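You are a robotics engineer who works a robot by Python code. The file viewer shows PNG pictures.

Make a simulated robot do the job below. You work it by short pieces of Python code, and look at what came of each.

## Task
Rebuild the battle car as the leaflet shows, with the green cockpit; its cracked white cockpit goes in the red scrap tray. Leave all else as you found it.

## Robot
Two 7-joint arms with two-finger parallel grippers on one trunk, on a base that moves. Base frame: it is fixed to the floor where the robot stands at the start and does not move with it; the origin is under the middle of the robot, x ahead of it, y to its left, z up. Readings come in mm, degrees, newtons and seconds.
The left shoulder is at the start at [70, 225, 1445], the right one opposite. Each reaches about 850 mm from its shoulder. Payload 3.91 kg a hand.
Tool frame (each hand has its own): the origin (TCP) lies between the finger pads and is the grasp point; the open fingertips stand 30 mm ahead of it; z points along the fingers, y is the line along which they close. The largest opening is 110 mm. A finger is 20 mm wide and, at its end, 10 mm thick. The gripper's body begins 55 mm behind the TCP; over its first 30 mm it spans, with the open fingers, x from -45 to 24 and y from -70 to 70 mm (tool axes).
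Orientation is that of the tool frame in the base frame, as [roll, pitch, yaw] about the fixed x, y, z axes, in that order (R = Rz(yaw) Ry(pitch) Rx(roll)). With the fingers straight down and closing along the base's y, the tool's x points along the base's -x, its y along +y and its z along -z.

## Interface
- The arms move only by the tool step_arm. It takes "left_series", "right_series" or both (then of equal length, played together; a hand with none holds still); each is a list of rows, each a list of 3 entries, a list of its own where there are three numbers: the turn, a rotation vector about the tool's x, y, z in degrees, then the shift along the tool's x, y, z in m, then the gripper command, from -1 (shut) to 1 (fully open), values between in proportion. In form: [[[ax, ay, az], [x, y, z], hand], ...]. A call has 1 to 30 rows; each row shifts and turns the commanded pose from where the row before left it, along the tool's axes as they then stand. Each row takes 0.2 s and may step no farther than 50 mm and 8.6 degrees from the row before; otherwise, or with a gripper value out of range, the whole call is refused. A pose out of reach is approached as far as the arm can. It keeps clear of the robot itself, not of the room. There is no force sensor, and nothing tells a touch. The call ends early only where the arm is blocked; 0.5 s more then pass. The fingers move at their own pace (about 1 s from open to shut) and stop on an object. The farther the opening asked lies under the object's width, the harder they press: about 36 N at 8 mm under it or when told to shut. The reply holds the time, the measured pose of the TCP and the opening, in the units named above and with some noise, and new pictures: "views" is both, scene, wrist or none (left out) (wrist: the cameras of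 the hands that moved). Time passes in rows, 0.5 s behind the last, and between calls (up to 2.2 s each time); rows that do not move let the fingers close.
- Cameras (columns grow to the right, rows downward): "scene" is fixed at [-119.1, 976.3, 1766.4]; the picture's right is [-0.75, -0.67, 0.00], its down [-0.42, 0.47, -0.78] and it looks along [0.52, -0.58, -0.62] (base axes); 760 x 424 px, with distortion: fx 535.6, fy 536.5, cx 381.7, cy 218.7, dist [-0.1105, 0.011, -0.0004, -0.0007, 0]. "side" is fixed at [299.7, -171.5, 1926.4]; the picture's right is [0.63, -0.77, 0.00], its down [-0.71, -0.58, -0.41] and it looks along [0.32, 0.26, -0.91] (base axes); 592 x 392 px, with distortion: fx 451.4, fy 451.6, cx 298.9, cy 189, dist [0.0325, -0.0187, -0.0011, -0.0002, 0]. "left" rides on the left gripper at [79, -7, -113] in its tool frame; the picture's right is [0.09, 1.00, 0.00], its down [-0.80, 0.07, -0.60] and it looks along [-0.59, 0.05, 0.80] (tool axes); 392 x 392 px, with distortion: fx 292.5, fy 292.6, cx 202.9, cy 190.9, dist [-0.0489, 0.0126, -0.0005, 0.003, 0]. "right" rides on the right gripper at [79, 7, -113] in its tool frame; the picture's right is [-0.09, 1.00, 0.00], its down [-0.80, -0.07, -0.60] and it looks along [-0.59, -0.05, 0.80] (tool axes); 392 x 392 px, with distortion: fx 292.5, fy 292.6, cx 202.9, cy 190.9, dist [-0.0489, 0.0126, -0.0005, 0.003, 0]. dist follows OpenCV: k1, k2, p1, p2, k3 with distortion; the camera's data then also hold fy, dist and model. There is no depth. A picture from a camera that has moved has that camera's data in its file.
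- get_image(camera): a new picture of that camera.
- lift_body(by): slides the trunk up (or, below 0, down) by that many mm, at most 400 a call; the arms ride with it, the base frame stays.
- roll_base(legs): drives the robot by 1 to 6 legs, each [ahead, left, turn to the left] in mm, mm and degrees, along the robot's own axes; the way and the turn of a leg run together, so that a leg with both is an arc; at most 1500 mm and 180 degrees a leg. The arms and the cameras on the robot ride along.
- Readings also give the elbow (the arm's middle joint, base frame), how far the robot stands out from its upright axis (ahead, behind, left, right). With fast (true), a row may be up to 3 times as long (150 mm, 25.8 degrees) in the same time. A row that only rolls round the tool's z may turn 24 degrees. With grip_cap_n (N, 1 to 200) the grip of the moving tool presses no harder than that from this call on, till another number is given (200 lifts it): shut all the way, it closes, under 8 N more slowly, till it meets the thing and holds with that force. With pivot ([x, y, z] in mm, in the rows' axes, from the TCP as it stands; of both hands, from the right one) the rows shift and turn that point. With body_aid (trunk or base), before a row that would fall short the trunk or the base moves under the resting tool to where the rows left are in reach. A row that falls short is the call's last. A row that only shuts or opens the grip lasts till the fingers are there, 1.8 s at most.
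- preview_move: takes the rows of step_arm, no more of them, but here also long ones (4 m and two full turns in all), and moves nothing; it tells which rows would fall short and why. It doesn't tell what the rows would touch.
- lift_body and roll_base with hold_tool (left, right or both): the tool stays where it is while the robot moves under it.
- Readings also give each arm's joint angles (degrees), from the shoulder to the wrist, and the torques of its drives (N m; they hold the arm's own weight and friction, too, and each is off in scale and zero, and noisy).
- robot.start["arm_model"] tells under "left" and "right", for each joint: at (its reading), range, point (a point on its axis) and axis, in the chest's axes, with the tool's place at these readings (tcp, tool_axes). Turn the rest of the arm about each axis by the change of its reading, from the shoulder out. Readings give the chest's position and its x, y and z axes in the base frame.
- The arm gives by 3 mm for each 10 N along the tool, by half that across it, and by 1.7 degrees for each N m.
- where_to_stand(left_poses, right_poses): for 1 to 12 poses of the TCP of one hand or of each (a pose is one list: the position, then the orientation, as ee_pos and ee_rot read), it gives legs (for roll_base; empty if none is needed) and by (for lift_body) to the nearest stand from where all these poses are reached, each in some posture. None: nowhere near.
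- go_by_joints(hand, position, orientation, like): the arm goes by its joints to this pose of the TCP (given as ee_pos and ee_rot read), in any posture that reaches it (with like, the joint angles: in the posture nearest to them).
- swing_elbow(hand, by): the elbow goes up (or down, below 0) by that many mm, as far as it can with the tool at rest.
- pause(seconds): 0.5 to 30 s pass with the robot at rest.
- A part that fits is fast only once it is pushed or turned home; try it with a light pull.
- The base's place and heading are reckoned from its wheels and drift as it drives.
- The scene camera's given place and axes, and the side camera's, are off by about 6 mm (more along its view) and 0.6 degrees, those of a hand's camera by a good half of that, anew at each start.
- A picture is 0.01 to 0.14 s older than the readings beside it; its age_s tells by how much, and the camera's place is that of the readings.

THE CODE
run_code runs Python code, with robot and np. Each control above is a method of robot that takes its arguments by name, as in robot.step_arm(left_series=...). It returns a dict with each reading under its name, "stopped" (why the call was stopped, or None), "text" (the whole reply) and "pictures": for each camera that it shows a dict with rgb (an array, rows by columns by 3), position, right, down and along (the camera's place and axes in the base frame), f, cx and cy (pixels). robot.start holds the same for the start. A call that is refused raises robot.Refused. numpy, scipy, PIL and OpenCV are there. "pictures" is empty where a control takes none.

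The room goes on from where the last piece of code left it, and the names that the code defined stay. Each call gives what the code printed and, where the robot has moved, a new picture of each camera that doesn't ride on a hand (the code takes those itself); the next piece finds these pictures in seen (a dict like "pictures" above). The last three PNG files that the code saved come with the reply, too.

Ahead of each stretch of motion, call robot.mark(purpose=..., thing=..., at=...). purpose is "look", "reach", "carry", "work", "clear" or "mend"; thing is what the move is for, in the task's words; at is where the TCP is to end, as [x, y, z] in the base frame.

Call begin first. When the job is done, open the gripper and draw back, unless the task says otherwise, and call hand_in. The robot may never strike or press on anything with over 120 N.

Request:
begin()

```text
The code runs in /workdir/runs/start0.
t: 0.0
left_ee_pos: [261.0, 164.6, 1006.4]
left_ee_rot: [-179.9, -0.1, -179.9]
left_width: 110.1
left_joint angles: [-34.0, 13.7, -18.2, 130.4, 9.3, -94.1, 13.4]
left_joint torques: [-0.41, 0.97, 1.04, 8.39, 0.02, 0.03, 0.0]
left_elbow: [-77.5, 290.4, 1188.6]
right_ee_pos: [423.5, -131.7, 1023.9]
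right_ee_rot: [180.0, -0.2, 180.0]
right_width: 110.1
right_joint angles: [-2.2, -6.9, -4.9, 105.3, -27.7, -105.4, 31.5]
right_joint torques: [6.35, -2.35, -0.79, 8.14, 0.0, -0.03, -0.05]
right_elbow: [80.4, -189.0, 1149.1]
trunk travel left (down, up): [-940.0, 0.0]
robot x, y, heading: [-2.1, 0.8, -0.0]
stands out: [475.0, 265.0, 356.0, 286.0]
chest position: [1.6, 1.1, 1443.6]
chest axes: [[1.0, 0.0, -0.0018], [0.0, 1.0, -0.0004], [0.0018, 0.0004, 1.0]]
at 0 s; pictures: scene, side
```

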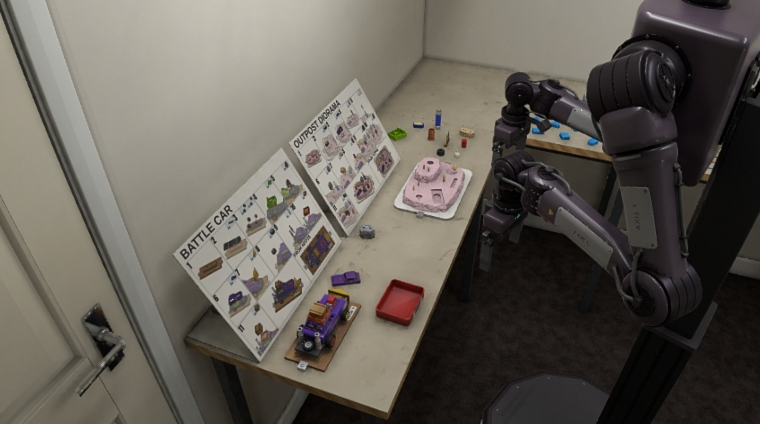

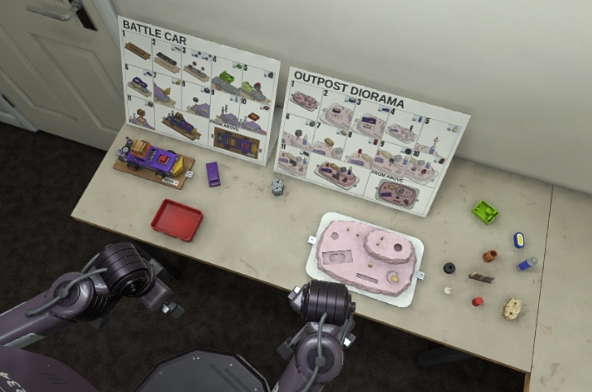

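```python
import cv2, os
from PIL import Image
print(os.getcwd())
print(robot.start.keys())
for k,v in robot.start['pictures'].items():
    print(k,{a:(b if a!='rgb' else b.shape) for a,b in v.items()})
print(robot.start['arm_model'])
def save(name,rgb,box=None,s=1):
    if box: rgb=rgb[box[1]:box[3],box[0]:box[2]]
    im=cv2.resize(rgb,None,fx=s,fy=s,interpolation=cv2.INTER_CUBIC) if s!=1 else rgb
    Image.fromarray(im).save(name)
P=robot.start['pictures']
save('a.png',P['scene']['rgb'],(165,140,440,390),4)
save('b.png',P['side']['rgb'],(100,5,300,250),4)
save('c.png',P['side']['rgb'],(270,50,560,340),4)
```

```text
/workdir/runs/start0
dict_keys(['stopped', 'text', 't', 'left_ee_pos', 'left_ee_rot', 'left_width', 'left_joint angles', 'left_joint torques', 'left_elbow', 'right_ee_pos', 'right_ee_rot', 'right_width', 'right_joint angles', 'right_joint torques', 'right_elbow', 'trunk travel left (down, up)', 'robot x, y, heading', 'stands out', 'chest position', 'chest axes', 'pictures', 'arm_model'])
scene {'position': array([-119.1,  976.3, 1766.4]), 'right': array([-0.7459, -0.6661,  0.    ]), 'down': array([-0.4161,  0.466 , -0.7808]), 'along': array([ 0.5201, -0.5824, -0.6248]), 'f': 535.6, 'cx': 381.7, 'cy': 218.7, 'fy': 536.5, 'dist': array([-0.1105,  0.011 , -0.0004, -0.0007,  0.    ]), 'model': 'radial', 'age_s': 0.07, 'rgb': (424, 760, 3)}
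right {'position': array([ 344.9, -125.5, 1136.3]), 'right': array([ 8.750e-02,  9.961e-01, -7.000e-04]), 'down': array([ 0.8015, -0.0699,  0.5939]), 'along': array([ 0.5916, -0.0526, -0.8045]), 'f': 292.5, 'cx': 202.9, 'cy': 190.9, 'fy': 292.6, 'dist': array([-0.0489,  0.0126, -0.0005,  0.003 ,  0.    ]), 'model': 'radial', 'age_s': 0.047, 'rgb': (392, 392, 3)}
left {'position': array([ 182.4,  156.7, 1120.3]), 'right': array([-0.0868,  0.9962, -0.0018]), 'down': array([0.8019, 0.071 , 0.5933]), 'along': array([ 0.5912,  0.05  , -0.805 ]), 'f': 292.5, 'cx': 202.9, 'cy': 190.9, 'fy': 292.6, 'dist': array([-0.0489,  0.0126, -0.0005,  0.003 ,  0.    ]), 'model': 'radial', 'age_s': 0.052, 'rgb': (392, 392, 3)}
side {'position': array([ 299.7, -171.5, 1926.4]), 'right': array([ 0.633 , -0.7741,  0.    ]), 'down': array([-0.706 , -0.5773, -0.4103]), 'along': array([ 0.3176,  0.2597, -0.912 ]), 'f': 451.4, 'cx': 298.9, 'cy': 189.0, 'fy': 451.6, 'dist': array([ 0.0325, -0.0187, -0.0011, -0.0002,  0.    ]), 'model': 'radial', 'age_s': 0.079, 'rgb': (392, 592, 3)}
{'left': {'at': [-33.97, 13.66, -18.17, 130.41, 9.25, -94.12, 13.36], 'range': [[-66.0, 170.0], [-23.0, 147.0], [-147.0, 147.0], [2.0, 144.0], [-84.0, 84.0], [-115.0, 115.0], [-172.0, 172.0]], 'point': [[67.4, 154.5, 0.4], [67.4, 224.5, 0.4], [18.6, 245.7, -72.2], [-80.1, 289.4, -253.5], [183.7, 179.6, -252.5], [256.4, 162.3, -247.0], [256.6, 162.3, -302.0]], 'axis': [[0.0, -1.0, -0.0004], [0.8304, 0.0002, -0.5572], [0.5415, -0.2365, 0.8068], [-0.384, -0.9232, -0.0129], [-0.0725, 0.0162, 0.9972], [-0.2311, -0.9729, -0.001], [-0.0027, -0.0004, 1.0]], 'slides': [False, False, False, False, False, False, False], 'tcp': [256.9, 162.4, -437.0], 'tool_axes': [[-1.0, 0.0, -0.0027], [0.0, 1.0, 0.0004], [0.0027, 0.0004, -1.0]]},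 'right': {'at': [-2.17, -6.92, -4.95, 105.32, -27.68, -105.38, 31.55], 'range': [[-66.0, 170.0], [-23.0, 147.0], [-147.0, 147.0], [2.0, 144.0], [-84.0, 84.0], [-115.0, 115.0], [-172.0, 172.0]], 'point': [[67.4, -155.5, 0.3], [67.4, -225.5, 0.2], [64.1, -214.7, -89.1], [76.5, -187.6, -297.9], [357.6, -170.3, -249.5], [419.2, -132.5, -229.4], [419.3, -132.5, -284.4]], 'axis': [[0.0, -1.0, -0.0004], [-0.9994, 0.0, 0.036], [-0.0358, 0.1208, -0.992], [0.0819, -0.989, -0.1234], [0.2286, 0.1391, -0.9635], [0.5232, -0.8522, 0.0011], [0.0027, 0.0004, -1.0]], 'slides': [False, False, False, False, False, False, False], 'tcp': [419.7, -132.4, -419.4], 'tool_axes': [[-1.0, 0.0, -0.0027], [0.0, 1.0, 0.0004], [0.0027, 0.0004, -1.0]]}}
at 0 s; pictures: a.png, b.png, c.png
```

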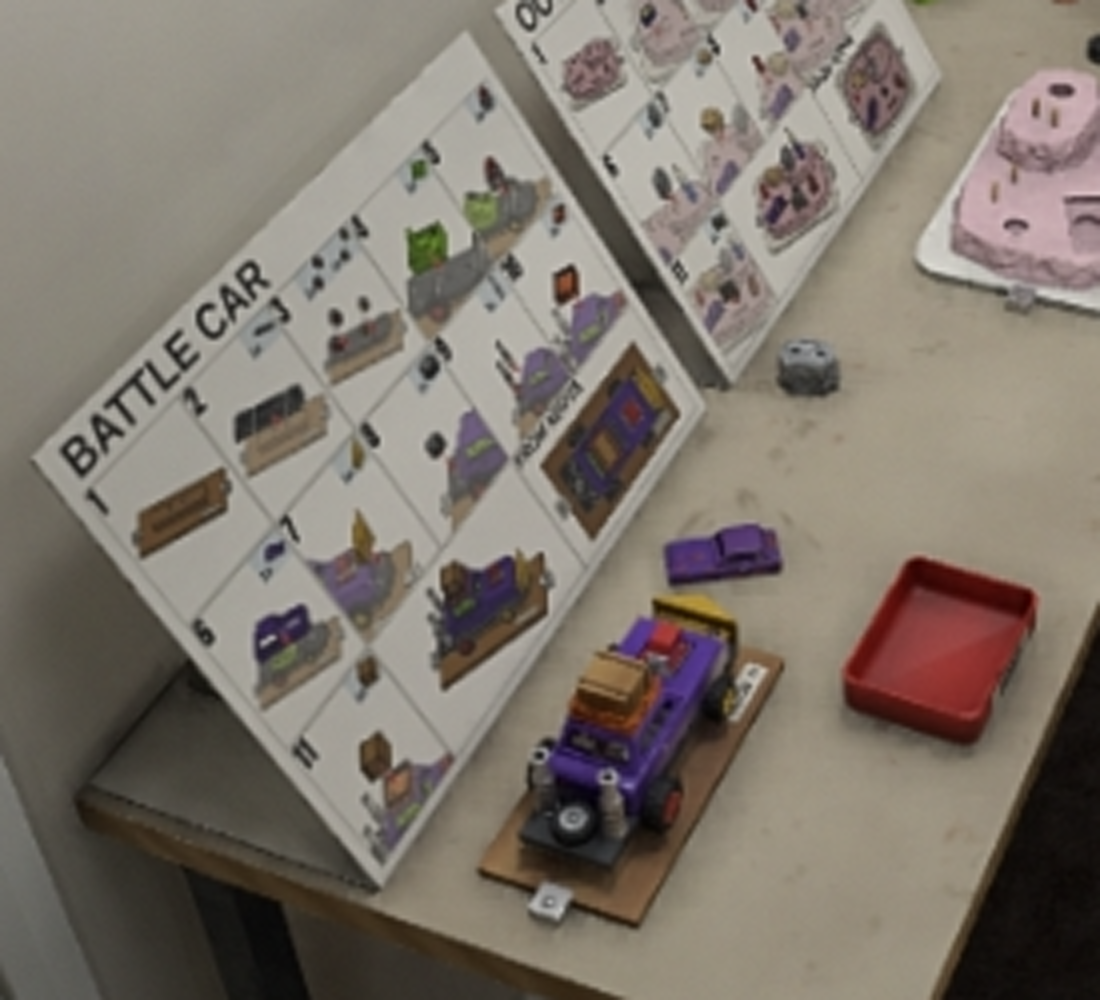

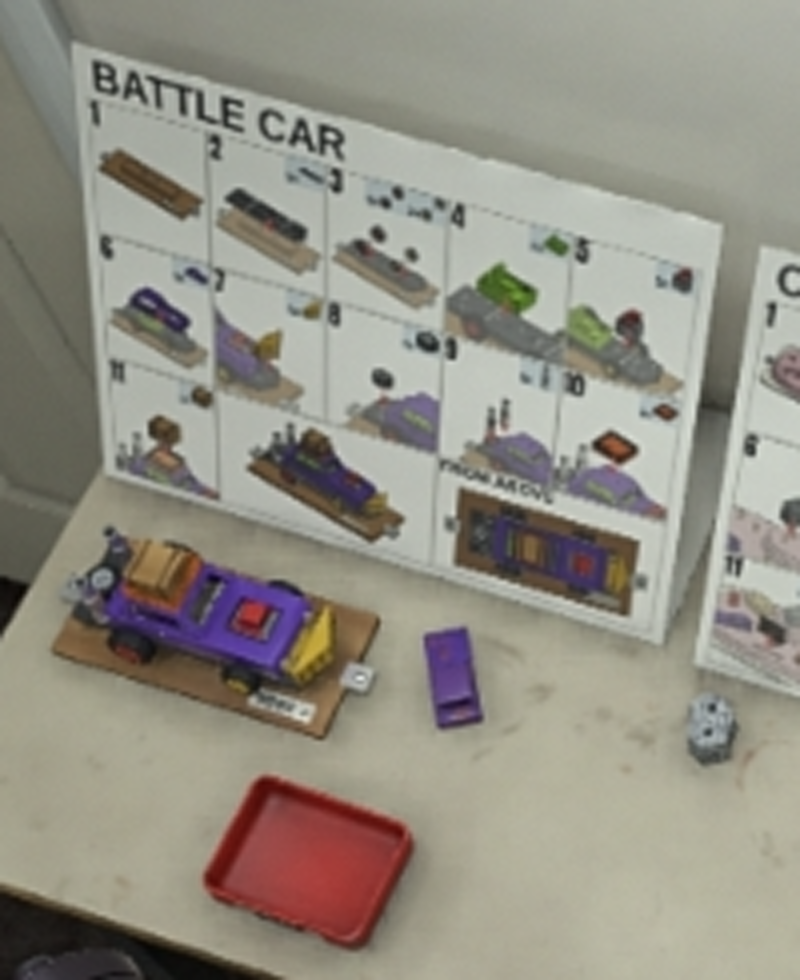

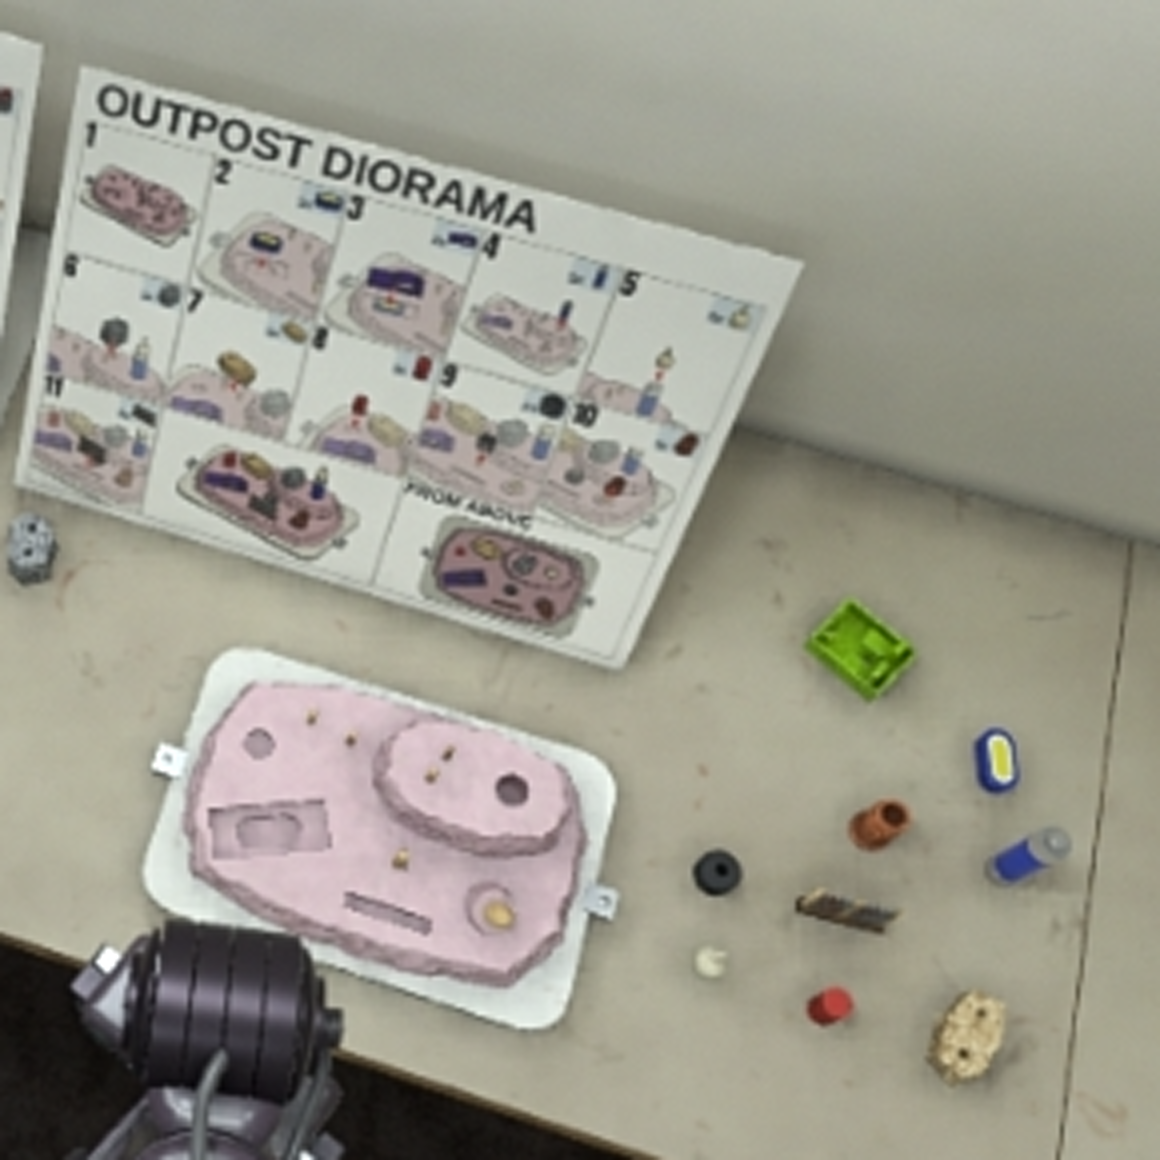

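```python
from scipy.spatial.transform import Rotation as Rot
def getpic(cam):
    r=robot.get_image(camera=cam)
    return r['pictures'][cam] if 'pictures' in r else r
def avg(cam,n=8):
    ps=[getpic(cam) for i in range(n)]
    p=dict(ps[-1]); p['rgb']=np.clip(np.mean([q['rgb'].astype(float) for q in ps],0),0,255).round().astype(np.uint8)
    for k in ['position','right','down','along']:
        p[k]=np.mean([q[k] for q in ps],0)
    return p
def Kof(p): return np.array([[p['f'],0,p['cx']],[0,p.get('fy',p['f']),p['cy']],[0,0,1.]])
def Rof(p):
    R=np.array([p['right'],p['down'],p['along']],float); u,s,vt=np.linalg.svd(R); return u@vt
def ray(p,uv):
    x=cv2.undistortPoints(np.array([[uv]],float),Kof(p),np.array(p['dist'],float)).ravel()
    d=Rof(p).T@np.array([x[0],x[1],1]); return np.array(p['position'],float),d/np.linalg.norm(d)
def proj(p,X):
    X=np.atleast_2d(np.array(X,float)); Xc=(X-p['position'])@Rof(p).T
    return cv2.projectPoints(Xc,np.zeros(3),np.zeros(3),Kof(p),np.array(p['dist'],float))[0].reshape(-1,2)
def onz(p,uv,z):
    o,d=ray(p,uv); return o+d*(z-o[2])/d[2]
def tri(*obs):
    A=np.zeros((3,3));b=np.zeros(3);rs=[ray(p,uv) for p,uv in obs]
    for o,d in rs:
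        M=np.eye(3)-np.outer(d,d);A+=M;b+=M@o
    X=np.linalg.solve(A,b)
    return X,[float(np.linalg.norm(np.cross(X-o,d))) for o,d in rs]
np.set_printoptions(precision=2,suppress=True,linewidth=150)
S0=avg('scene',12);D0=avg('side',12)
print(np.abs(S0['rgb'].astype(int)-P['scene']['rgb']).mean())
def s(x,y): return (165+(x+.5)/4-.5,140+(y+.5)/4-.5)
def d(x,y): return (100+(x+.5)/4-.5,5+(y+.5)/4-.5)
for n,a,b in [('boardFR',s(783,657),d(325,738)),('boardRR',s(637,925),d(53,648)),('tabR',s(549,901),d(72,590)),('engine',s(665,633),d(250,612)),('crate',s(613,675),d(160,560)),('leaf BL',s(379,888),d(107,477)),('leafBR',s(705,405),d(662,640)),('leafTL',s(33,457),d(73,43)),('leafTR',s(467,32),d(722,226)),('rock',s(808,353),d(712,718)),('spare',s(574,818),d(100,578))]:
    print(n,*tri((S0,a),(D0,b)))
print('green',tri((S0,(397.5,133)),(D0,(485,211.5))))
save('a.png',S0['rgb'],(275,255,375,380),9)
save('b.png',D0['rgb'],(105,125,225,200),9)
save('c.png',D0['rgb'],(115,10,285,170),7)
```

```text
0.5940075719960278
boardFR [481.03 379.18 837.47] [0.42892235246786475, 0.42892235246759514]
boardRR [410.66 565.5  838.56] [2.4545641272029757, 2.454564127202915]
tabR [450.03 587.5  843.23] [0.00634305554177665, 0.006343055541541067]
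engine [502.81 448.73 898.13] [0.8910699282844499, 0.8910699282845461]
crate [485.95 503.28 923.22] [2.9068717006277622, 2.906871700627845]
leaf BL [526.42 640.49 837.77] [0.5933933820878039, 0.593393382087928]
leafBR [673.99 253.31 839.05] [2.558138144996111, 2.5581381449961254]
leafTL [ 665.67  691.72 1095.22] [2.3182527571435827, 2.3182527571433904]
leafTR [ 811.49  303.52 1091.98] [2.1597899258926017, 2.159789925892763]
rock [645.49 183.83 856.29] [2.5805651092254545, 2.5805651092252115]
spare [461.92 557.23 874.49] [1.651981498499228, 1.651981498499473]
green (array([ 926.11, -272.93,  844.48]), [2.5815174833794816, 2.5815174833796055])
at 0 s; pictures: a.png, b.png, c.png
```

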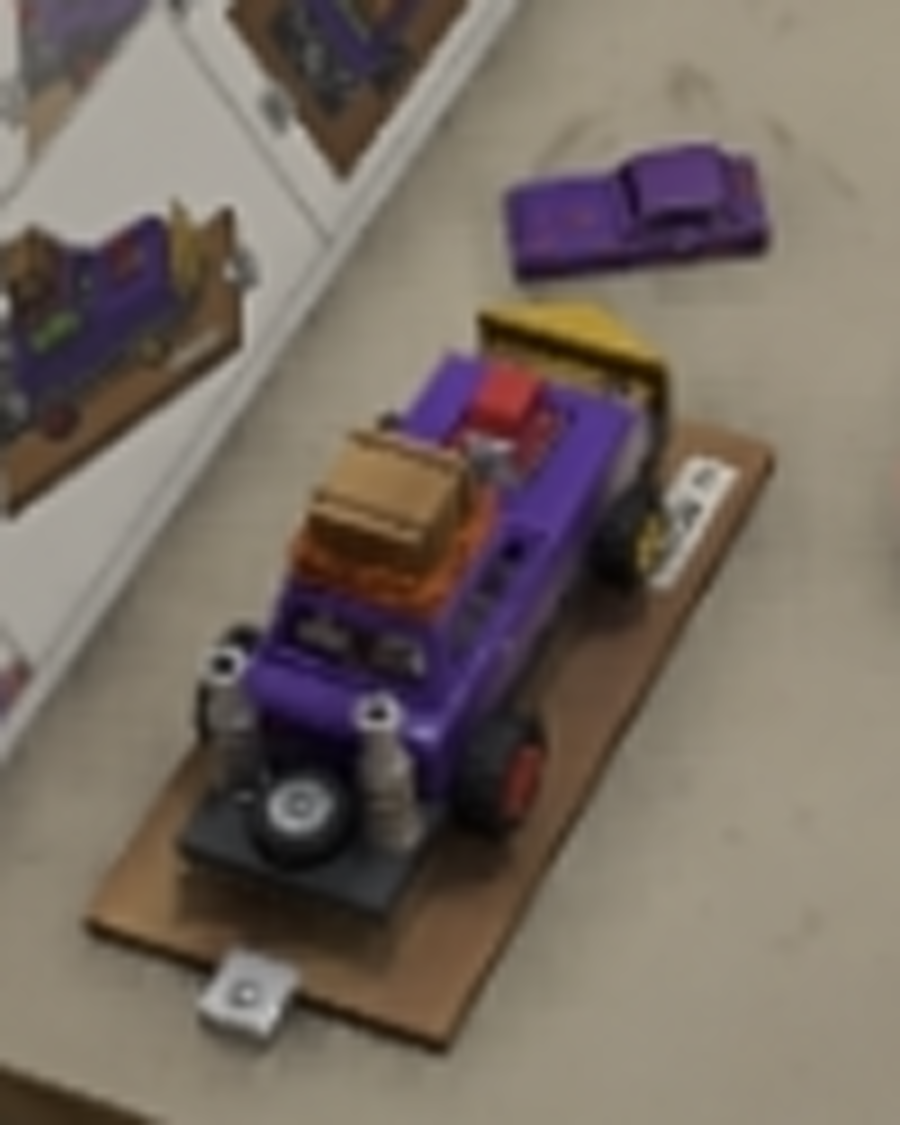

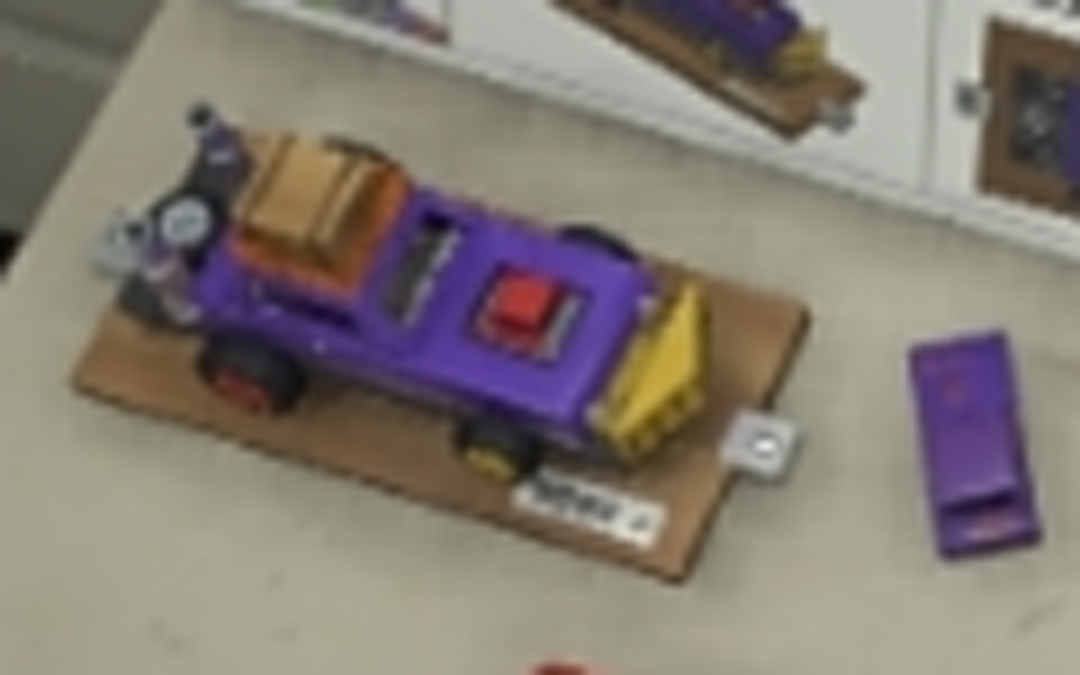

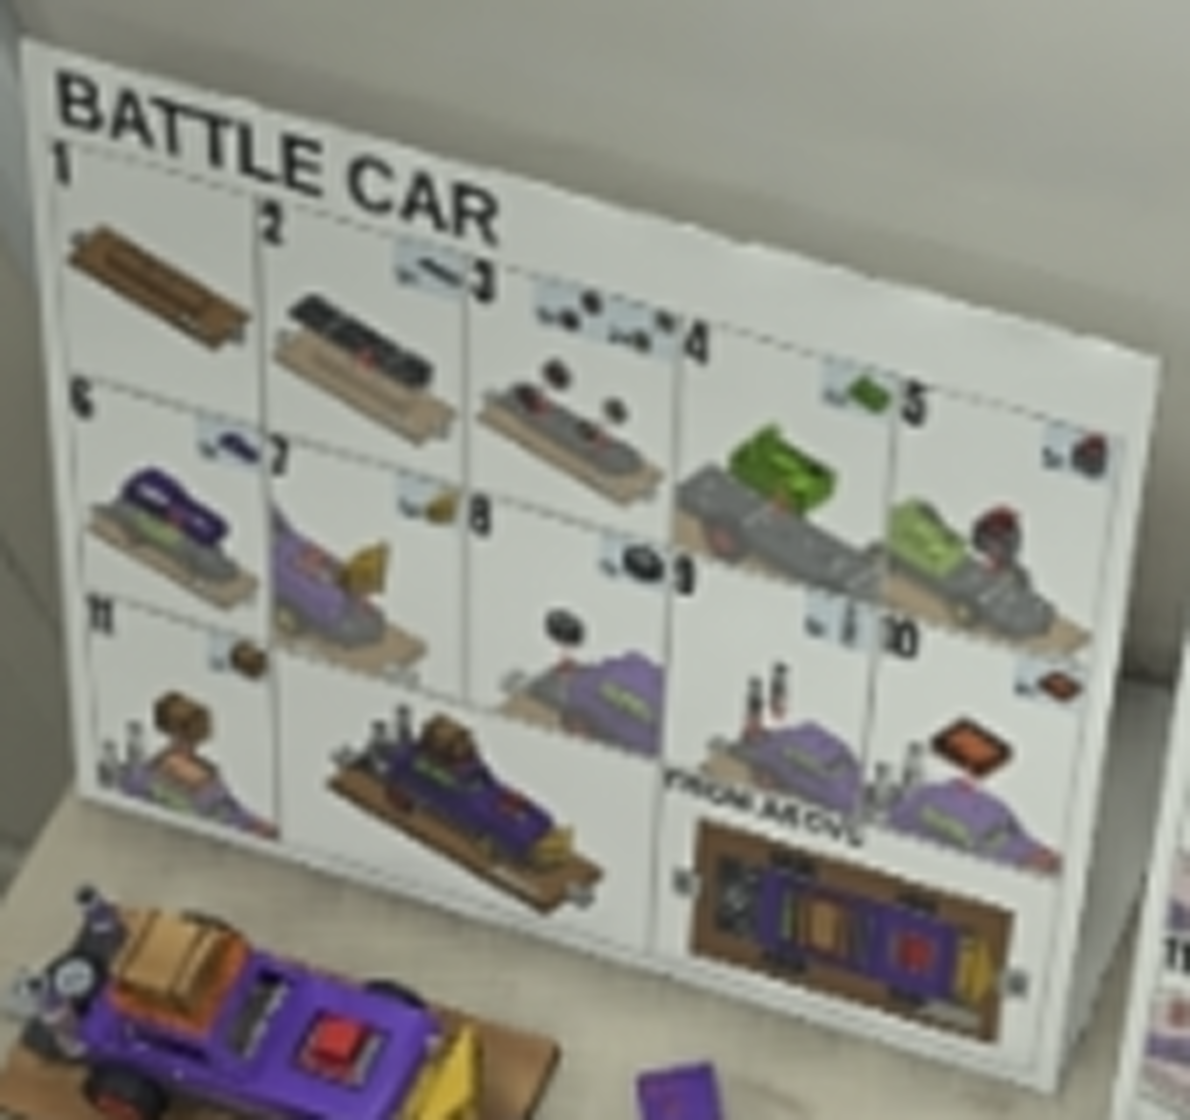

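```python
th=np.radians(20.8); U=np.array([np.cos(th),np.sin(th),0]);V=np.array([-np.sin(th),np.cos(th),0])
def uv(X): return np.array([X@U,X@V,X[2]])
def ortho(p,z,ur,vr,sc=1,U_=None,V_=None,O=np.zeros(3),grid=None):
    U_=U if U_ is None else U_; V_=V if V_ is None else V_
    us=np.arange(ur[1],ur[0],-1/sc);vs=np.arange(vr[1],vr[0],-1/sc)
    uu,vv=np.meshgrid(us,vs,indexing='ij')
    X=O+uu[...,None]*U_+vv[...,None]*V_;X[...,2]=z
    Xc=(X.reshape(-1,3)-p['position'])@Rof(p).T
    x=Xc[:,0]/Xc[:,2];y=Xc[:,1]/Xc[:,2];r2=x*x+y*y;k1,k2,p1,p2,k3=p['dist']
    f=1+k1*r2+k2*r2*r2
    xd=x*f+2*p1*x*y+p2*(r2+2*x*x);yd=y*f+p1*(r2+2*y*y)+2*p2*x*y
    mx=(xd*p['f']+p['cx']).reshape(uu.shape).astype(np.float32);my=(yd*p['fy']+p['cy']).reshape(uu.shape).astype(np.float32)
    im=cv2.remap(p['rgb'],mx,my,cv2.INTER_CUBIC)
    if grid:
        ov=im.copy()
        for u in np.arange(np.ceil(ur[0]/grid)*grid,ur[1],grid):
            r=int(round((ur[1]-u)*sc));cv2.line(ov,(0,r),(im.shape[1],r),(0,255,255),1)
        for v in np.arange(np.ceil(vr[0]/grid)*grid,vr[1],grid):
            c=int(round((vr[1]-v)*sc));cv2.line(ov,(c,0),(c,im.shape[0]),(0,255,255),1)
        im=cv2.addWeighted(im,.75,ov,.25,0)
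        for u in np.arange(np.ceil(ur[0]/grid)*grid,ur[1],grid):
            r=int(round((ur[1]-u)*sc));cv2.putText(im,str(int(u)),(0,r),0,.4,(255,255,0),1)
        for v in np.arange(np.ceil(vr[0]/grid)*grid,vr[1],grid):
            c=int(round((vr[1]-v)*sc));cv2.putText(im,str(int(v)),(c,12),0,.4,(255,255,0),1)
    return im
save('a.png',ortho(D0,833,(100,1000),(-900,500),.9,grid=100))
save('b.png',ortho(S0,833,(-400,1100),(-1500,600),.6,grid=200))
save('c.png',ortho(S0,0,(-600,1000),(-1200,800),.6,grid=200))
print(robot.start['text'])
```

```text
t: 0.0
left_ee_pos: [261.0, 164.6, 1006.4]
left_ee_rot: [-179.9, -0.1, -179.9]
left_width: 110.1
left_joint angles: [-34.0, 13.7, -18.2, 130.4, 9.3, -94.1, 13.4]
left_joint torques: [-0.41, 0.97, 1.04, 8.39, 0.02, 0.03, 0.0]
left_elbow: [-77.5, 290.4, 1188.6]
right_ee_pos: [423.5, -131.7, 1023.9]
right_ee_rot: [180.0, -0.2, 180.0]
right_width: 110.1
right_joint angles: [-2.2, -6.9, -4.9, 105.3, -27.7, -105.4, 31.5]
right_joint torques: [6.35, -2.35, -0.79, 8.14, 0.0, -0.03, -0.05]
right_elbow: [80.4, -189.0, 1149.1]
trunk travel left (down, up): [-940.0, 0.0]
robot x, y, heading: [-2.1, 0.8, -0.0]
stands out: [475.0, 265.0, 356.0, 286.0]
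chest position: [1.6, 1.1, 1443.6]
chest axes: [[1.0, 0.0, -0.0018], [0.0, 1.0, -0.0004], [0.0018, 0.0004, 1.0]]
at 0 s; pictures: a.png, b.png, c.png
```

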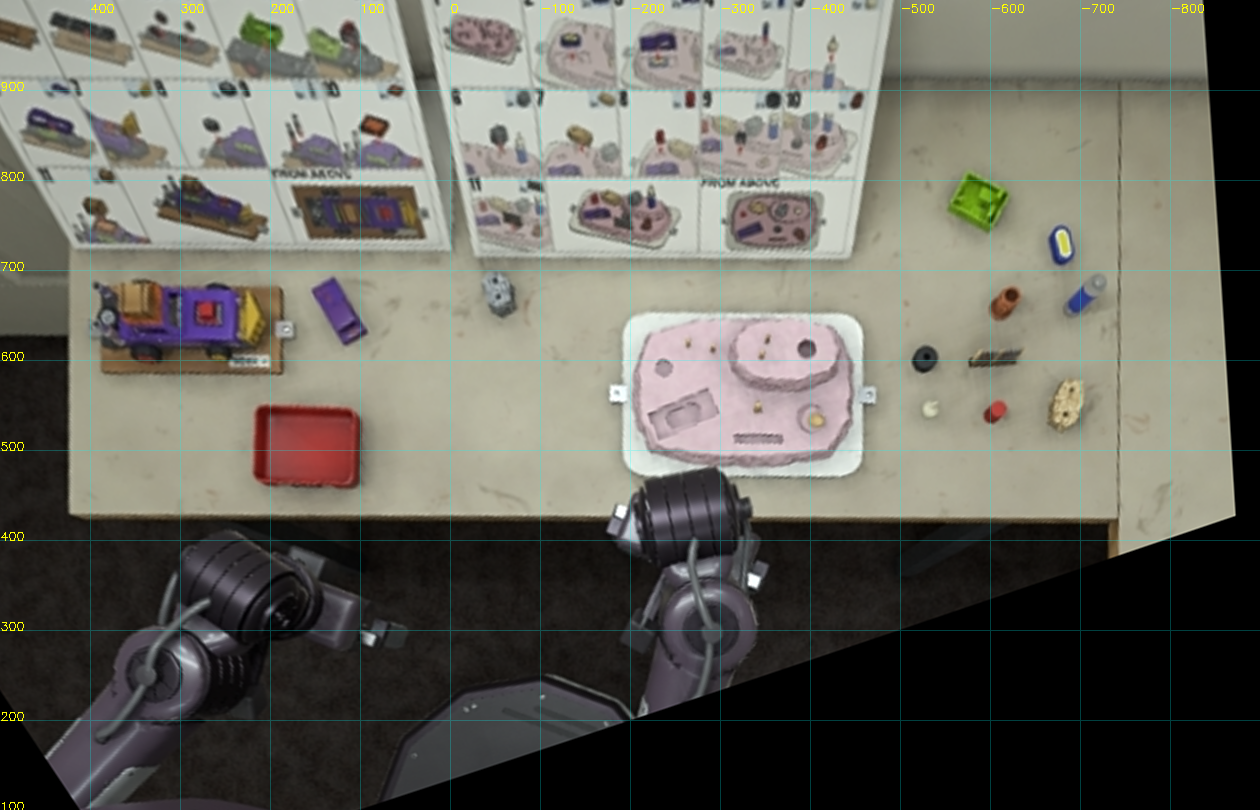

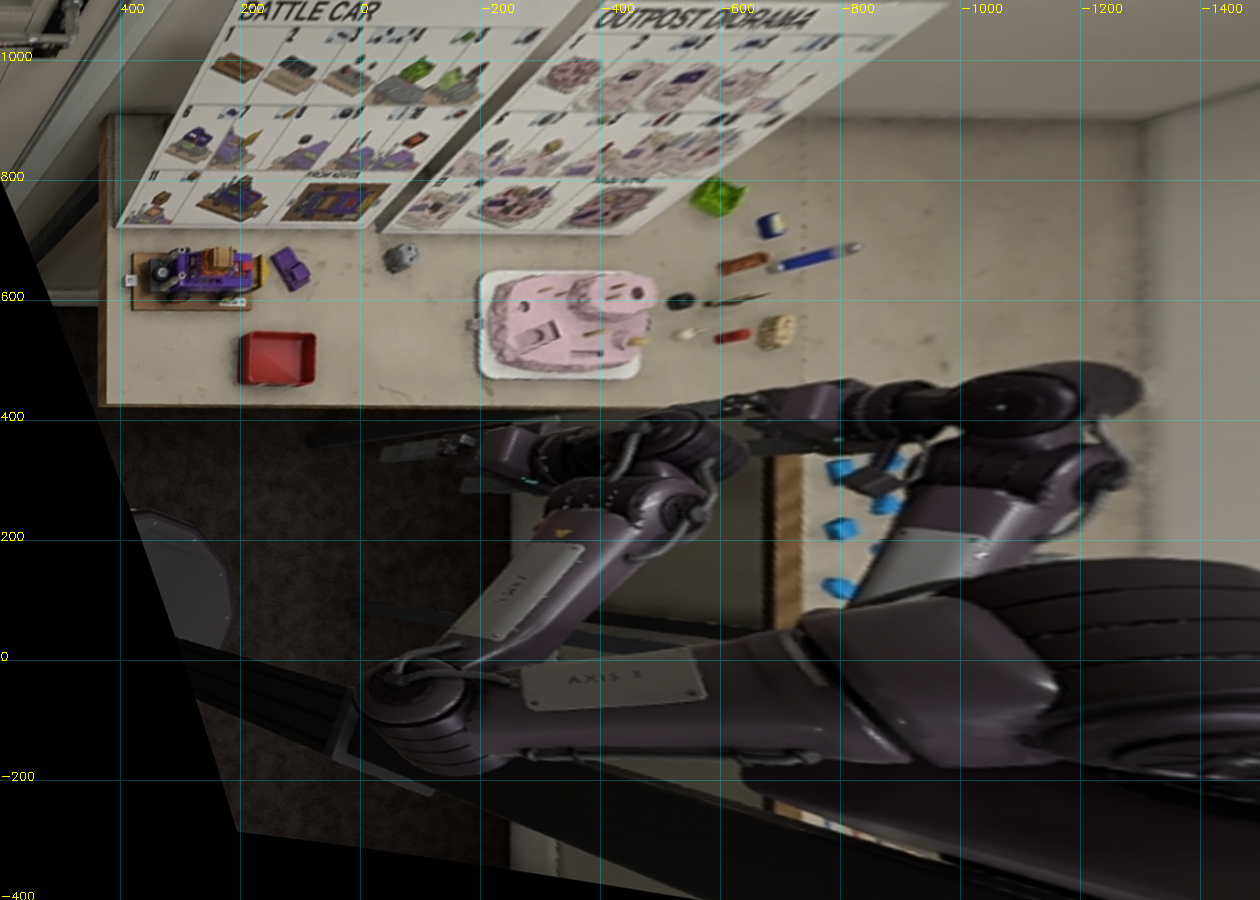

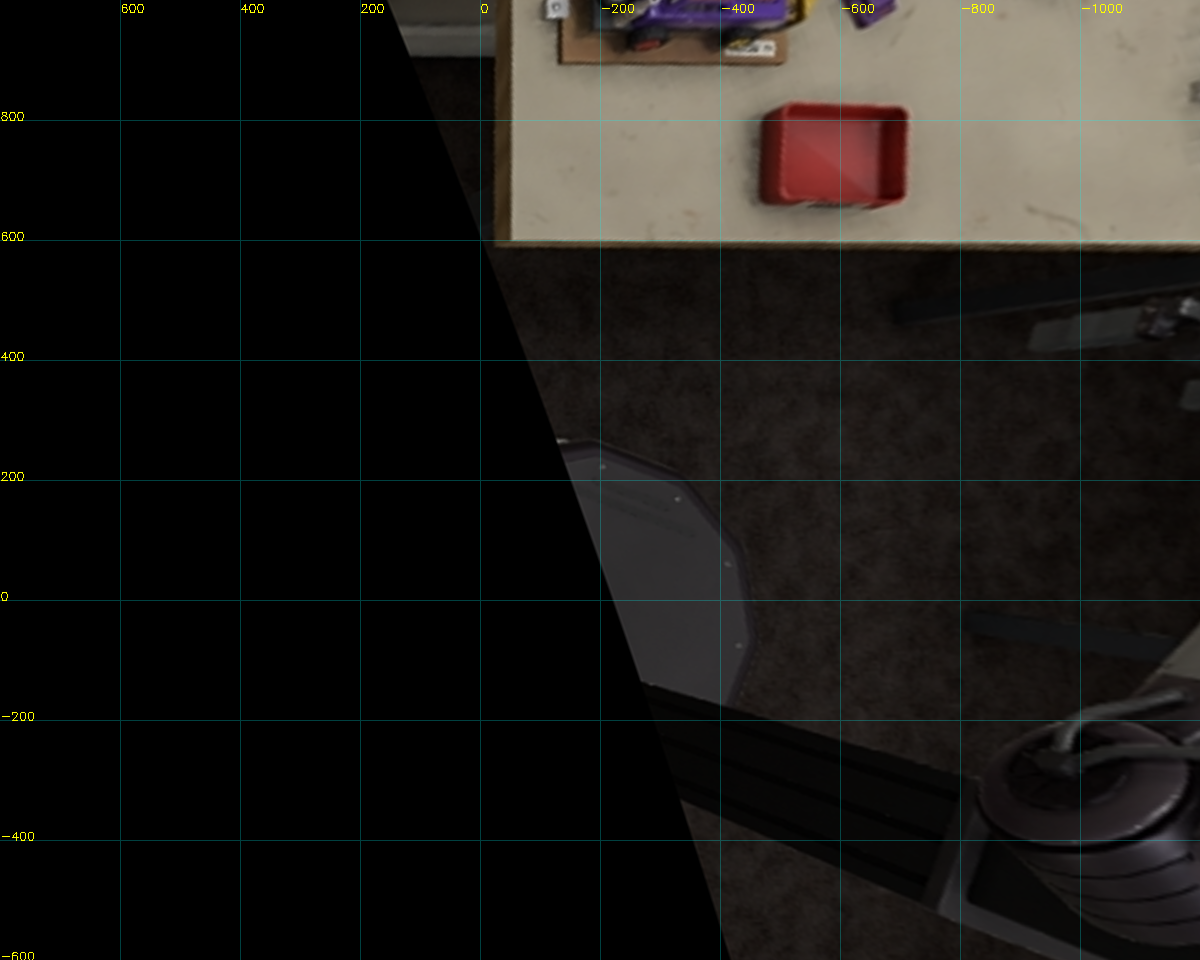

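```python
from scipy.optimize import least_squares
AM=robot.start['arm_model']
def fk(h,q):
    m=AM[h];R=np.eye(3);t=np.zeros(3);pts=[]
    for i in range(7):
        a=np.array(m['axis'][i]);a/=np.linalg.norm(a);p=np.array(m['point'][i])
        pts.append(R@p+t)
        Ri=Rot.from_rotvec(a*np.radians(q[i]-m['at'][i])).as_matrix()
        t=R@(p-Ri@p)+t;R=R@Ri
    return R@np.array(m['tcp'])+t,R@np.array(m['tool_axes']).T,np.array(pts)
def Rz(a): return Rot.from_euler('z',a,degrees=True).as_matrix()
def W(u,v,z): return u*U+v*V+np.array([0,0,z])
def Rdown(yaw): return Rot.from_euler('xyz',[180,0,yaw],degrees=True).as_matrix()
def ik(h,X,R,stand,q0=None):
    bx,by,hd,cz=stand;Rb=Rz(hd);Xc=Rb.T@(X-np.array([bx,by,cz]));Rc=Rb.T@R
    rg=np.array(AM[h]['range']);mid=rg.mean(1);hw=(rg[:,1]-rg[:,0])/2
    def f(q):
        p,Rq,_=fk(h,q)
        return np.r_[(p-Xc),Rot.from_matrix(Rq@Rc.T).as_rotvec()*300,3*((q-mid)/hw)**3]
    r=least_squares(f,np.clip(AM[h]['at'] if q0 is None else q0,rg[:,0]+1,rg[:,1]-1),bounds=(rg[:,0],rg[:,1]),max_nfev=60)
    q=r.x;p,Rq,pts=fk(h,q)
    return q,np.linalg.norm(r.fun[:6]),np.minimum(q-rg[:,0],rg[:,1]-q).min(),(Rb@pts.T).T+np.array([bx,by,cz])
for (bu,bv,hd,cz) in [(190,0,46,1300),(190,0,46,1230),(200,20,36,1260),(160,-20,46,1260),(200,-20,55,1280),(220,40,21,1260)]:
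    b=W(bu,bv,0);st=(b[0],b[1],hd,cz);print('stand',bu,bv,hd,cz)
    for n,h,X,yaw in [('Lbody110','left',W(633,300,885),110.8),('Lbody290','left',W(633,300,885),290.8),('Rcock290','right',W(633,305,885),290.8),('Rcock110','right',W(633,305,885),110.8),('Rgreen','right',W(772,-583,860),262),('Rgreen2','right',W(772,-583,860),82)]:
        q,e,mg,pts=ik(h,X,Rdown(yaw),st);print('  ',n,q.round(0),round(e,1),round(mg),uv(pts[3]).round())
save('a.png',ortho(D0,850,(720,820),(-640,-530),8,grid=20))
save('b.png',ortho(S0,850,(720,820),(-640,-530),8,grid=20))
```

```text
stand 190 0 46 1300
   Lbody110 [  20.   -6.  -17.   80.    3. -101. -101.] 0.0 14 [ 279.  251. 1027.]
   Lbody290 [  22.   -4.  -23.   79.   26. -101.   62.] 0.0 14 [ 284.  259. 1030.]
   Rcock290 [ 41. -19. -22.  45. -51. -89.  15.] 0.0 4 [ 483.    3. 1100.]
   Rcock110 [ 33. -22. -31.  54.  24. -93. 129.] 0.1 1 [ 444.    4. 1079.]
   Rgreen [ 18.  48.  60.  30. -28. -80. -79.] 0.0 28 [ 509. -359. 1126.]
   Rgreen2 [ 27.  44.  58.  32.  25. -81.  52.] 0.0 30 [ 534. -330. 1122.]
stand 190 0 46 1230
   Lbody110 [  24.   -4.  -21.   87.   13. -111. -107.] 0.0 4 [293. 265. 965.]
   Lbody290 [  25.   -2.  -24.   86.   23. -112.   67.] 0.0 3 [295. 275. 967.]
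   Rcock290 [  35.  -20.  -33.   64.   18. -104.  -44.] 0.0 3 [ 456.    1. 1012.]
   Rcock110 [  37.  -20.  -37.   60.   36. -104.  121.] 0.1 3 [ 461.    6. 1019.]
   Rgreen [ 20.  49.  66.  39. -47. -92. -64.] 0.0 23 [ 512. -363. 1063.]
   Rgreen2 [ 29.  45.  50.  39.  46. -92.  35.] 0.0 23 [ 540. -332. 1061.]
stand 200 20 36 1260
   Lbody110 [  13.    1.  -14.   97.   12. -110. -104.] 0.0 5 [289. 279. 972.]
   Lbody290 [  14.    3.  -17.   97.   21. -111.   71.] 0.0 4 [291. 290. 974.]
   Rcock290 [ 29. -23. -37.  63.   2. -98. -34.] 20.3 0 [ 432.  -17. 1032.]
   Rcock110 [ 29. -23. -37.  63.   2. -98. 146.] 20.3 0 [ 432.  -17. 1032.]
   Rgreen [ 33.  46.  44.  30. -31. -84. -75.] 0.0 28 [ 500. -366. 1103.]
   Rgreen2 [ 40.  40.  41.  31.  29. -85.  50.] 0.0 29 [ 525. -336. 1100.]
stand 160 -20 46 1260
   Lbody110 [  28.   -7.  -15.   75.    5. -104. -104.] 0.0 11 [ 284.  242. 1007.]
   Lbody290 [  29.   -5.  -22.   74.   26. -105.   61.] 0.0 10 [ 288.  251. 1010.]
   Rcock290 [ 53. -21. -18.  33. -52. -87.  14.] 0.0 2 [ 478.    7. 1107.]
   Rcock110 [ 41. -23. -24.  48.   2. -94. 146.] 0.2 0 [ 440.    0. 1068.]
   Rgreen [ 24.  50.  56.  32. -36. -84. -68.] 0.0 30 [ 495. -377. 1100.]
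   Rgreen2 [ 34.  44.  50.  32.  35. -85.  46.] 0.0 30 [ 523. -342. 1098.]
stand 200 -20 55 1280
   Lbody110 [  25.  -10.  -22.   74.    2. -101. -102.] 0.0 13 [ 282.  233. 1023.]
   Lbody290 [  27.   -9.  -28.   73.   24. -102.   61.] 0.0 13 [ 286.  240. 1026.]
   Rcock290 [ 29. -14. -27.  66.  12. -99. -37.] 0.0 9 [ 466.  -11. 1038.]
   Rcock110 [ 32. -15. -33.  62.  39. -99. 121.] 0.0 8 [ 471.   -0. 1047.]
   Rgreen [  2.  47.  83.  41. -46. -86. -66.] 0.0 29 [ 521. -355. 1089.]
   Rgreen2 [ 16.  44.  71.  41.  46. -86.  31.] 0.0 29 [ 559. -318. 1088.]
stand 220 40 21 1260
   Lbody110 [  -3.    6.   -0.  114.   15. -112. -104.] 0.1 3 [293. 295. 961.]
   Lbody290 [  -2.    8.   -3.  114.   21. -113.   73.] 0.1 2 [295. 306. 963.]
   Rcock290 [ 21. -23. -53.  71.   1. -96. -34.] 65.8 0 [ 396.  -53. 1013.]
   Rcock110 [ 21. -23. -53.  71.   1. -96. 146.] 65.8 0 [ 396.  -53. 1013.]
   Rgreen [  57.   35.   20.   14.   -1.  -78. -100.] 0.5 12 [ 503. -363. 1147.]
   Rgreen2 [ 57.  35.  20.  14.   0. -78.  79.] 0.5 12 [ 503. -362. 1146.]
at 0 s; pictures: a.png, b.png
```

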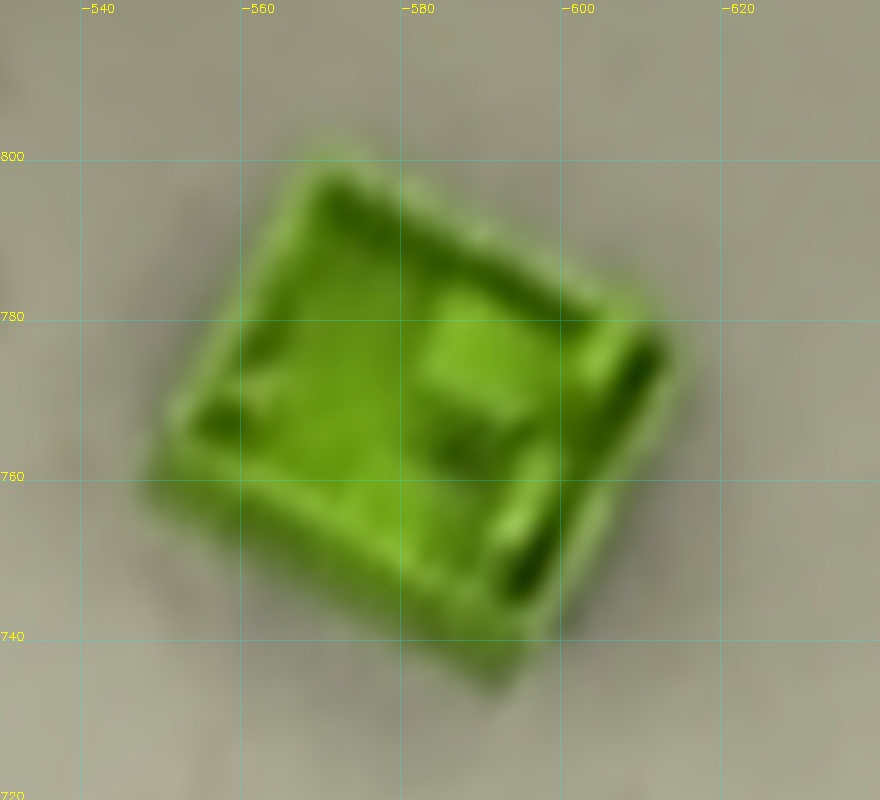

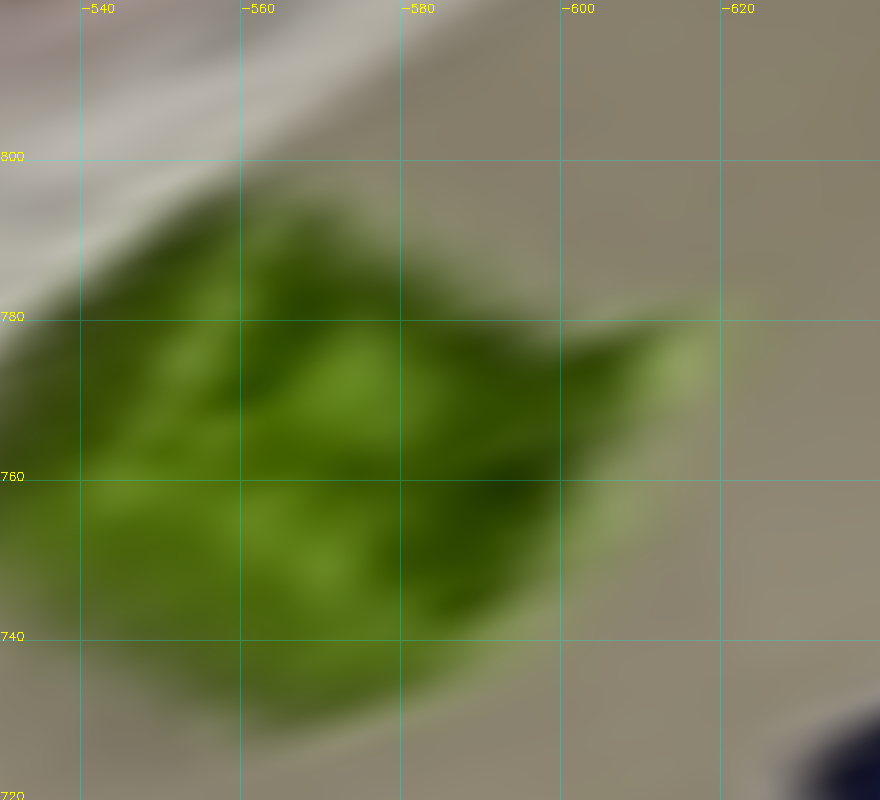

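```python
def c_(x,y): return (270+(x+.5)/4-.5,50+(y+.5)/4-.5)
for n,a,b in [('L2 TR',(357.5,78),c_(803,262)),('L2 BR',(400,158),c_(624,668)),('L2 TL',(289,142),c_(80,68)),('L2 BL',(347,236),c_(15,485)),('bluetop',(438,110),c_(1055,843))]:
    X,e=tri((S0,a),(D0,b));print(n,uv(X),e)
poses=[('left',W(633,295,885),290.8),('left',W(633,295,965),290.8),('left',W(520,440,965),290.8),
('right',W(633,305,885),290.8),('right',W(633,305,980),290.8),('right',W(505,165,900),320),('right',W(772,-583,862),82),('right',W(772,-583,960),82),('right',W(650,-150,980),20)]
res=[]
for bu in (160,200):
  for bv in (-60,-20,20):
    for hd in (52,62):
      for cz in (1290,1340):
        b=W(bu,bv,0);st=(b[0],b[1],hd,cz);o=[ik(h,X,Rdown(y),st) for h,X,y in poses]
        print(bu,bv,hd,cz,[round(a[2]) if a[1]<1 else 'X' for a in o],[round(a[0][3]) for a in o])
```

```text
L2 TR [ 854.17 -445.41 1093.01] [4.337946153403189, 4.337946153402852]
L2 BR [ 710.43 -444.85  837.62] [2.438344050533239, 2.4383440505330234]
L2 TL [ 858.38  -30.64 1094.01] [0.9644506990814946, 0.9644506990814008]
L2 BL [712.65 -29.13 835.83] [0.8656487605086265, 0.8656487605085755]
bluetop [ 656.16 -691.53  901.05] [0.47140196620007, 0.4714019661999053]
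160 -60 52 1290 [13, 7, 2, 4, 1, 6, 31, 11, 'X'] [62, 69, 84, 28, 51, 97, 39, 61, 126]
160 -60 52 1340 [16, 13, 9, 0, 3, 14, 31, 19, 0] [48, 64, 79, 18, 30, 91, 33, 50, 121]
160 -60 62 1290 [7, 4, 6, 13, 7, 5, 32, 11, 'X'] [37, 55, 72, 44, 65, 106, 37, 59, 132]
160 -60 62 1340 [6, 5, 13, 16, 11, 13, 30, 20, 1] [28, 43, 67, 34, 61, 100, 32, 47, 126]
160 -20 52 1290 [11, 6, 0, 8, 6, 5, 29, 17, 'X'] [64, 71, 89, 40, 63, 105, 31, 43, 127]
160 -20 52 1340 [13, 12, 7, 10, 6, 14, 'X', 27, 0] [53, 67, 85, 32, 60, 99, 11, 34, 122]
160 -20 62 1290 [4, 2, 4, 15, 2, 5, 27, 19, 'X'] [43, 58, 78, 68, 76, 113, 29, 37, 132]
160 -20 62 1340 [4, 3, 11, 18, 9, 13, 'X', 28, 0] [33, 53, 73, 51, 72, 107, 8, 32, 126]
160 20 52 1290 [10, 5, 'X', 10, 3, 5, 'X', 24, 'X'] [66, 73, 94, 66, 74, 113, 8, 30, 127]
160 20 52 1340 [11, 10, 6, 14, 10, 13, 'X', 24, 0] [57, 68, 89, 47, 70, 106, 7, 26, 122]
160 20 62 1290 [2, 0, 2, 13, 0, 6, 'X', 25, 'X'] [49, 60, 83, 77, 87, 120, 7, 27, 131]
160 20 62 1340 [3, 1, 9, 17, 6, 14, 'X', 14, 'X'] [36, 56, 78, 68, 82, 113, 7, 16, 125]
200 -60 52 1290 [14, 2, 0, 3, 1, 6, 23, 7, 'X'] [73, 81, 93, 33, 58, 101, 55, 72, 134]
200 -60 52 1340 [16, 10, 7, 3, 1, 14, 35, 14, 1] [67, 76, 88, 29, 52, 95, 43, 66, 128]
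200 -60 62 1290 [8, 7, 3, 10, 4, 5, 24, 8, 'X'] [61, 68, 82, 63, 71, 109, 52, 70, 139]
200 -60 62 1340 [11, 8, 10, 15, 11, 13, 36, 15, 0] [46, 64, 77, 42, 67, 103, 41, 63, 133]
200 -20 52 1290 [14, 2, 'X', 6, 5, 5, 30, 10, 'X'] [75, 83, 98, 61, 69, 109, 40, 62, 135]
200 -20 52 1340 [15, 9, 5, 9, 6, 13, 31, 19, 1] [70, 78, 93, 40, 66, 103, 33, 51, 129]
200 -20 62 1290 [7, 6, 1, 14, 0, 5, 32, 11, 'X'] [64, 71, 88, 73, 82, 116, 37, 58, 139]
200 -20 62 1340 [9, 7, 8, 15, 7, 13, 30, 21, 0] [53, 67, 83, 62, 78, 110, 32, 46, 133]
200 20 52 1290 [13, 1, 'X', 11, 1, 5, 29, 17, 'X'] [77, 85, 103, 72, 80, 116, 31, 42, 135]
200 20 52 1340 [13, 8, 4, 11, 8, 14, 'X', 27, 0] [71, 80, 98, 60, 76, 110, 10, 34, 129]
200 20 62 1290 [6, 5, 0, 11, 'X', 6, 25, 21, 'X'] [66, 73, 93, 83, 92, 123, 27, 34, 129]
200 20 62 1340 [7, 6, 6, 17, 5, 14, 'X', 29, 'X'] [57, 69, 88, 77, 88, 116, 8, 31, 130]
at 0 s; pictures: none, as the robot has not moved
```

```python
tgt=W(190,-45,0)[:2]-np.array([-2.1,.8]);t=np.radians(58)
Vm=np.array([[np.sin(t)/t,-(1-np.cos(t))/t],[(1-np.cos(t))/t,np.sin(t)/t]])
leg=np.linalg.solve(Vm,tgt);print(leg)
robot.mark(purpose='reach',thing='battle car',at=[193.6+Rz(58)[0]@np.array([263,164,0]),25.4+Rz(58)[1]@np.array([263,164,0]),1006])
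r=robot.roll_base(legs=[[float(leg[0]),float(leg[1]),58]]);print(r['text'])
R1=avg('right',6);L1=avg('left',6)
save('a.png',R1['rgb'],None,3);save('b.png',L1['rgb'],None,3)
```

```text
[191.15 -76.59]
t: 2.9
left_ee_pos: [200.9, 335.7, 1007.0]
left_ee_rot: [-179.9, -0.1, -122.2]
left_width: 110.1
left_joint angles: [-34.2, 13.7, -18.1, 130.6, 9.3, -94.1, 13.3]
left_joint torques: [-0.17, 1.14, 0.9, 8.22, 0.03, 0.0, 0.03]
left_elbow: [-87.5, 115.4, 1191.7]
right_ee_pos: [538.1, 316.7, 1024.0]
right_ee_rot: [-179.9, -0.1, -122.3]
right_width: 110.1
right_joint angles: [-2.2, -6.9, -5.0, 105.4, -27.7, -105.5, 31.6]
right_joint torques: [6.55, -2.19, -0.75, 8.24, -0.03, -0.02, -0.06]
right_elbow: [401.4, -5.1, 1145.9]
trunk travel left (down, up): [-940.0, 0.0]
robot x, y, heading: [197.9, 28.2, 57.7]
stands out: [475.0, 265.0, 356.0, 285.0]
chest position: [201.7, 33.0, 1444.3]
chest axes: [[0.5348, 0.845, -0.0029], [-0.845, 0.5348, -0.0005], [0.0011, 0.0028, 1.0]]
at 3 s; pictures: scene, side, a.png, b.png
```

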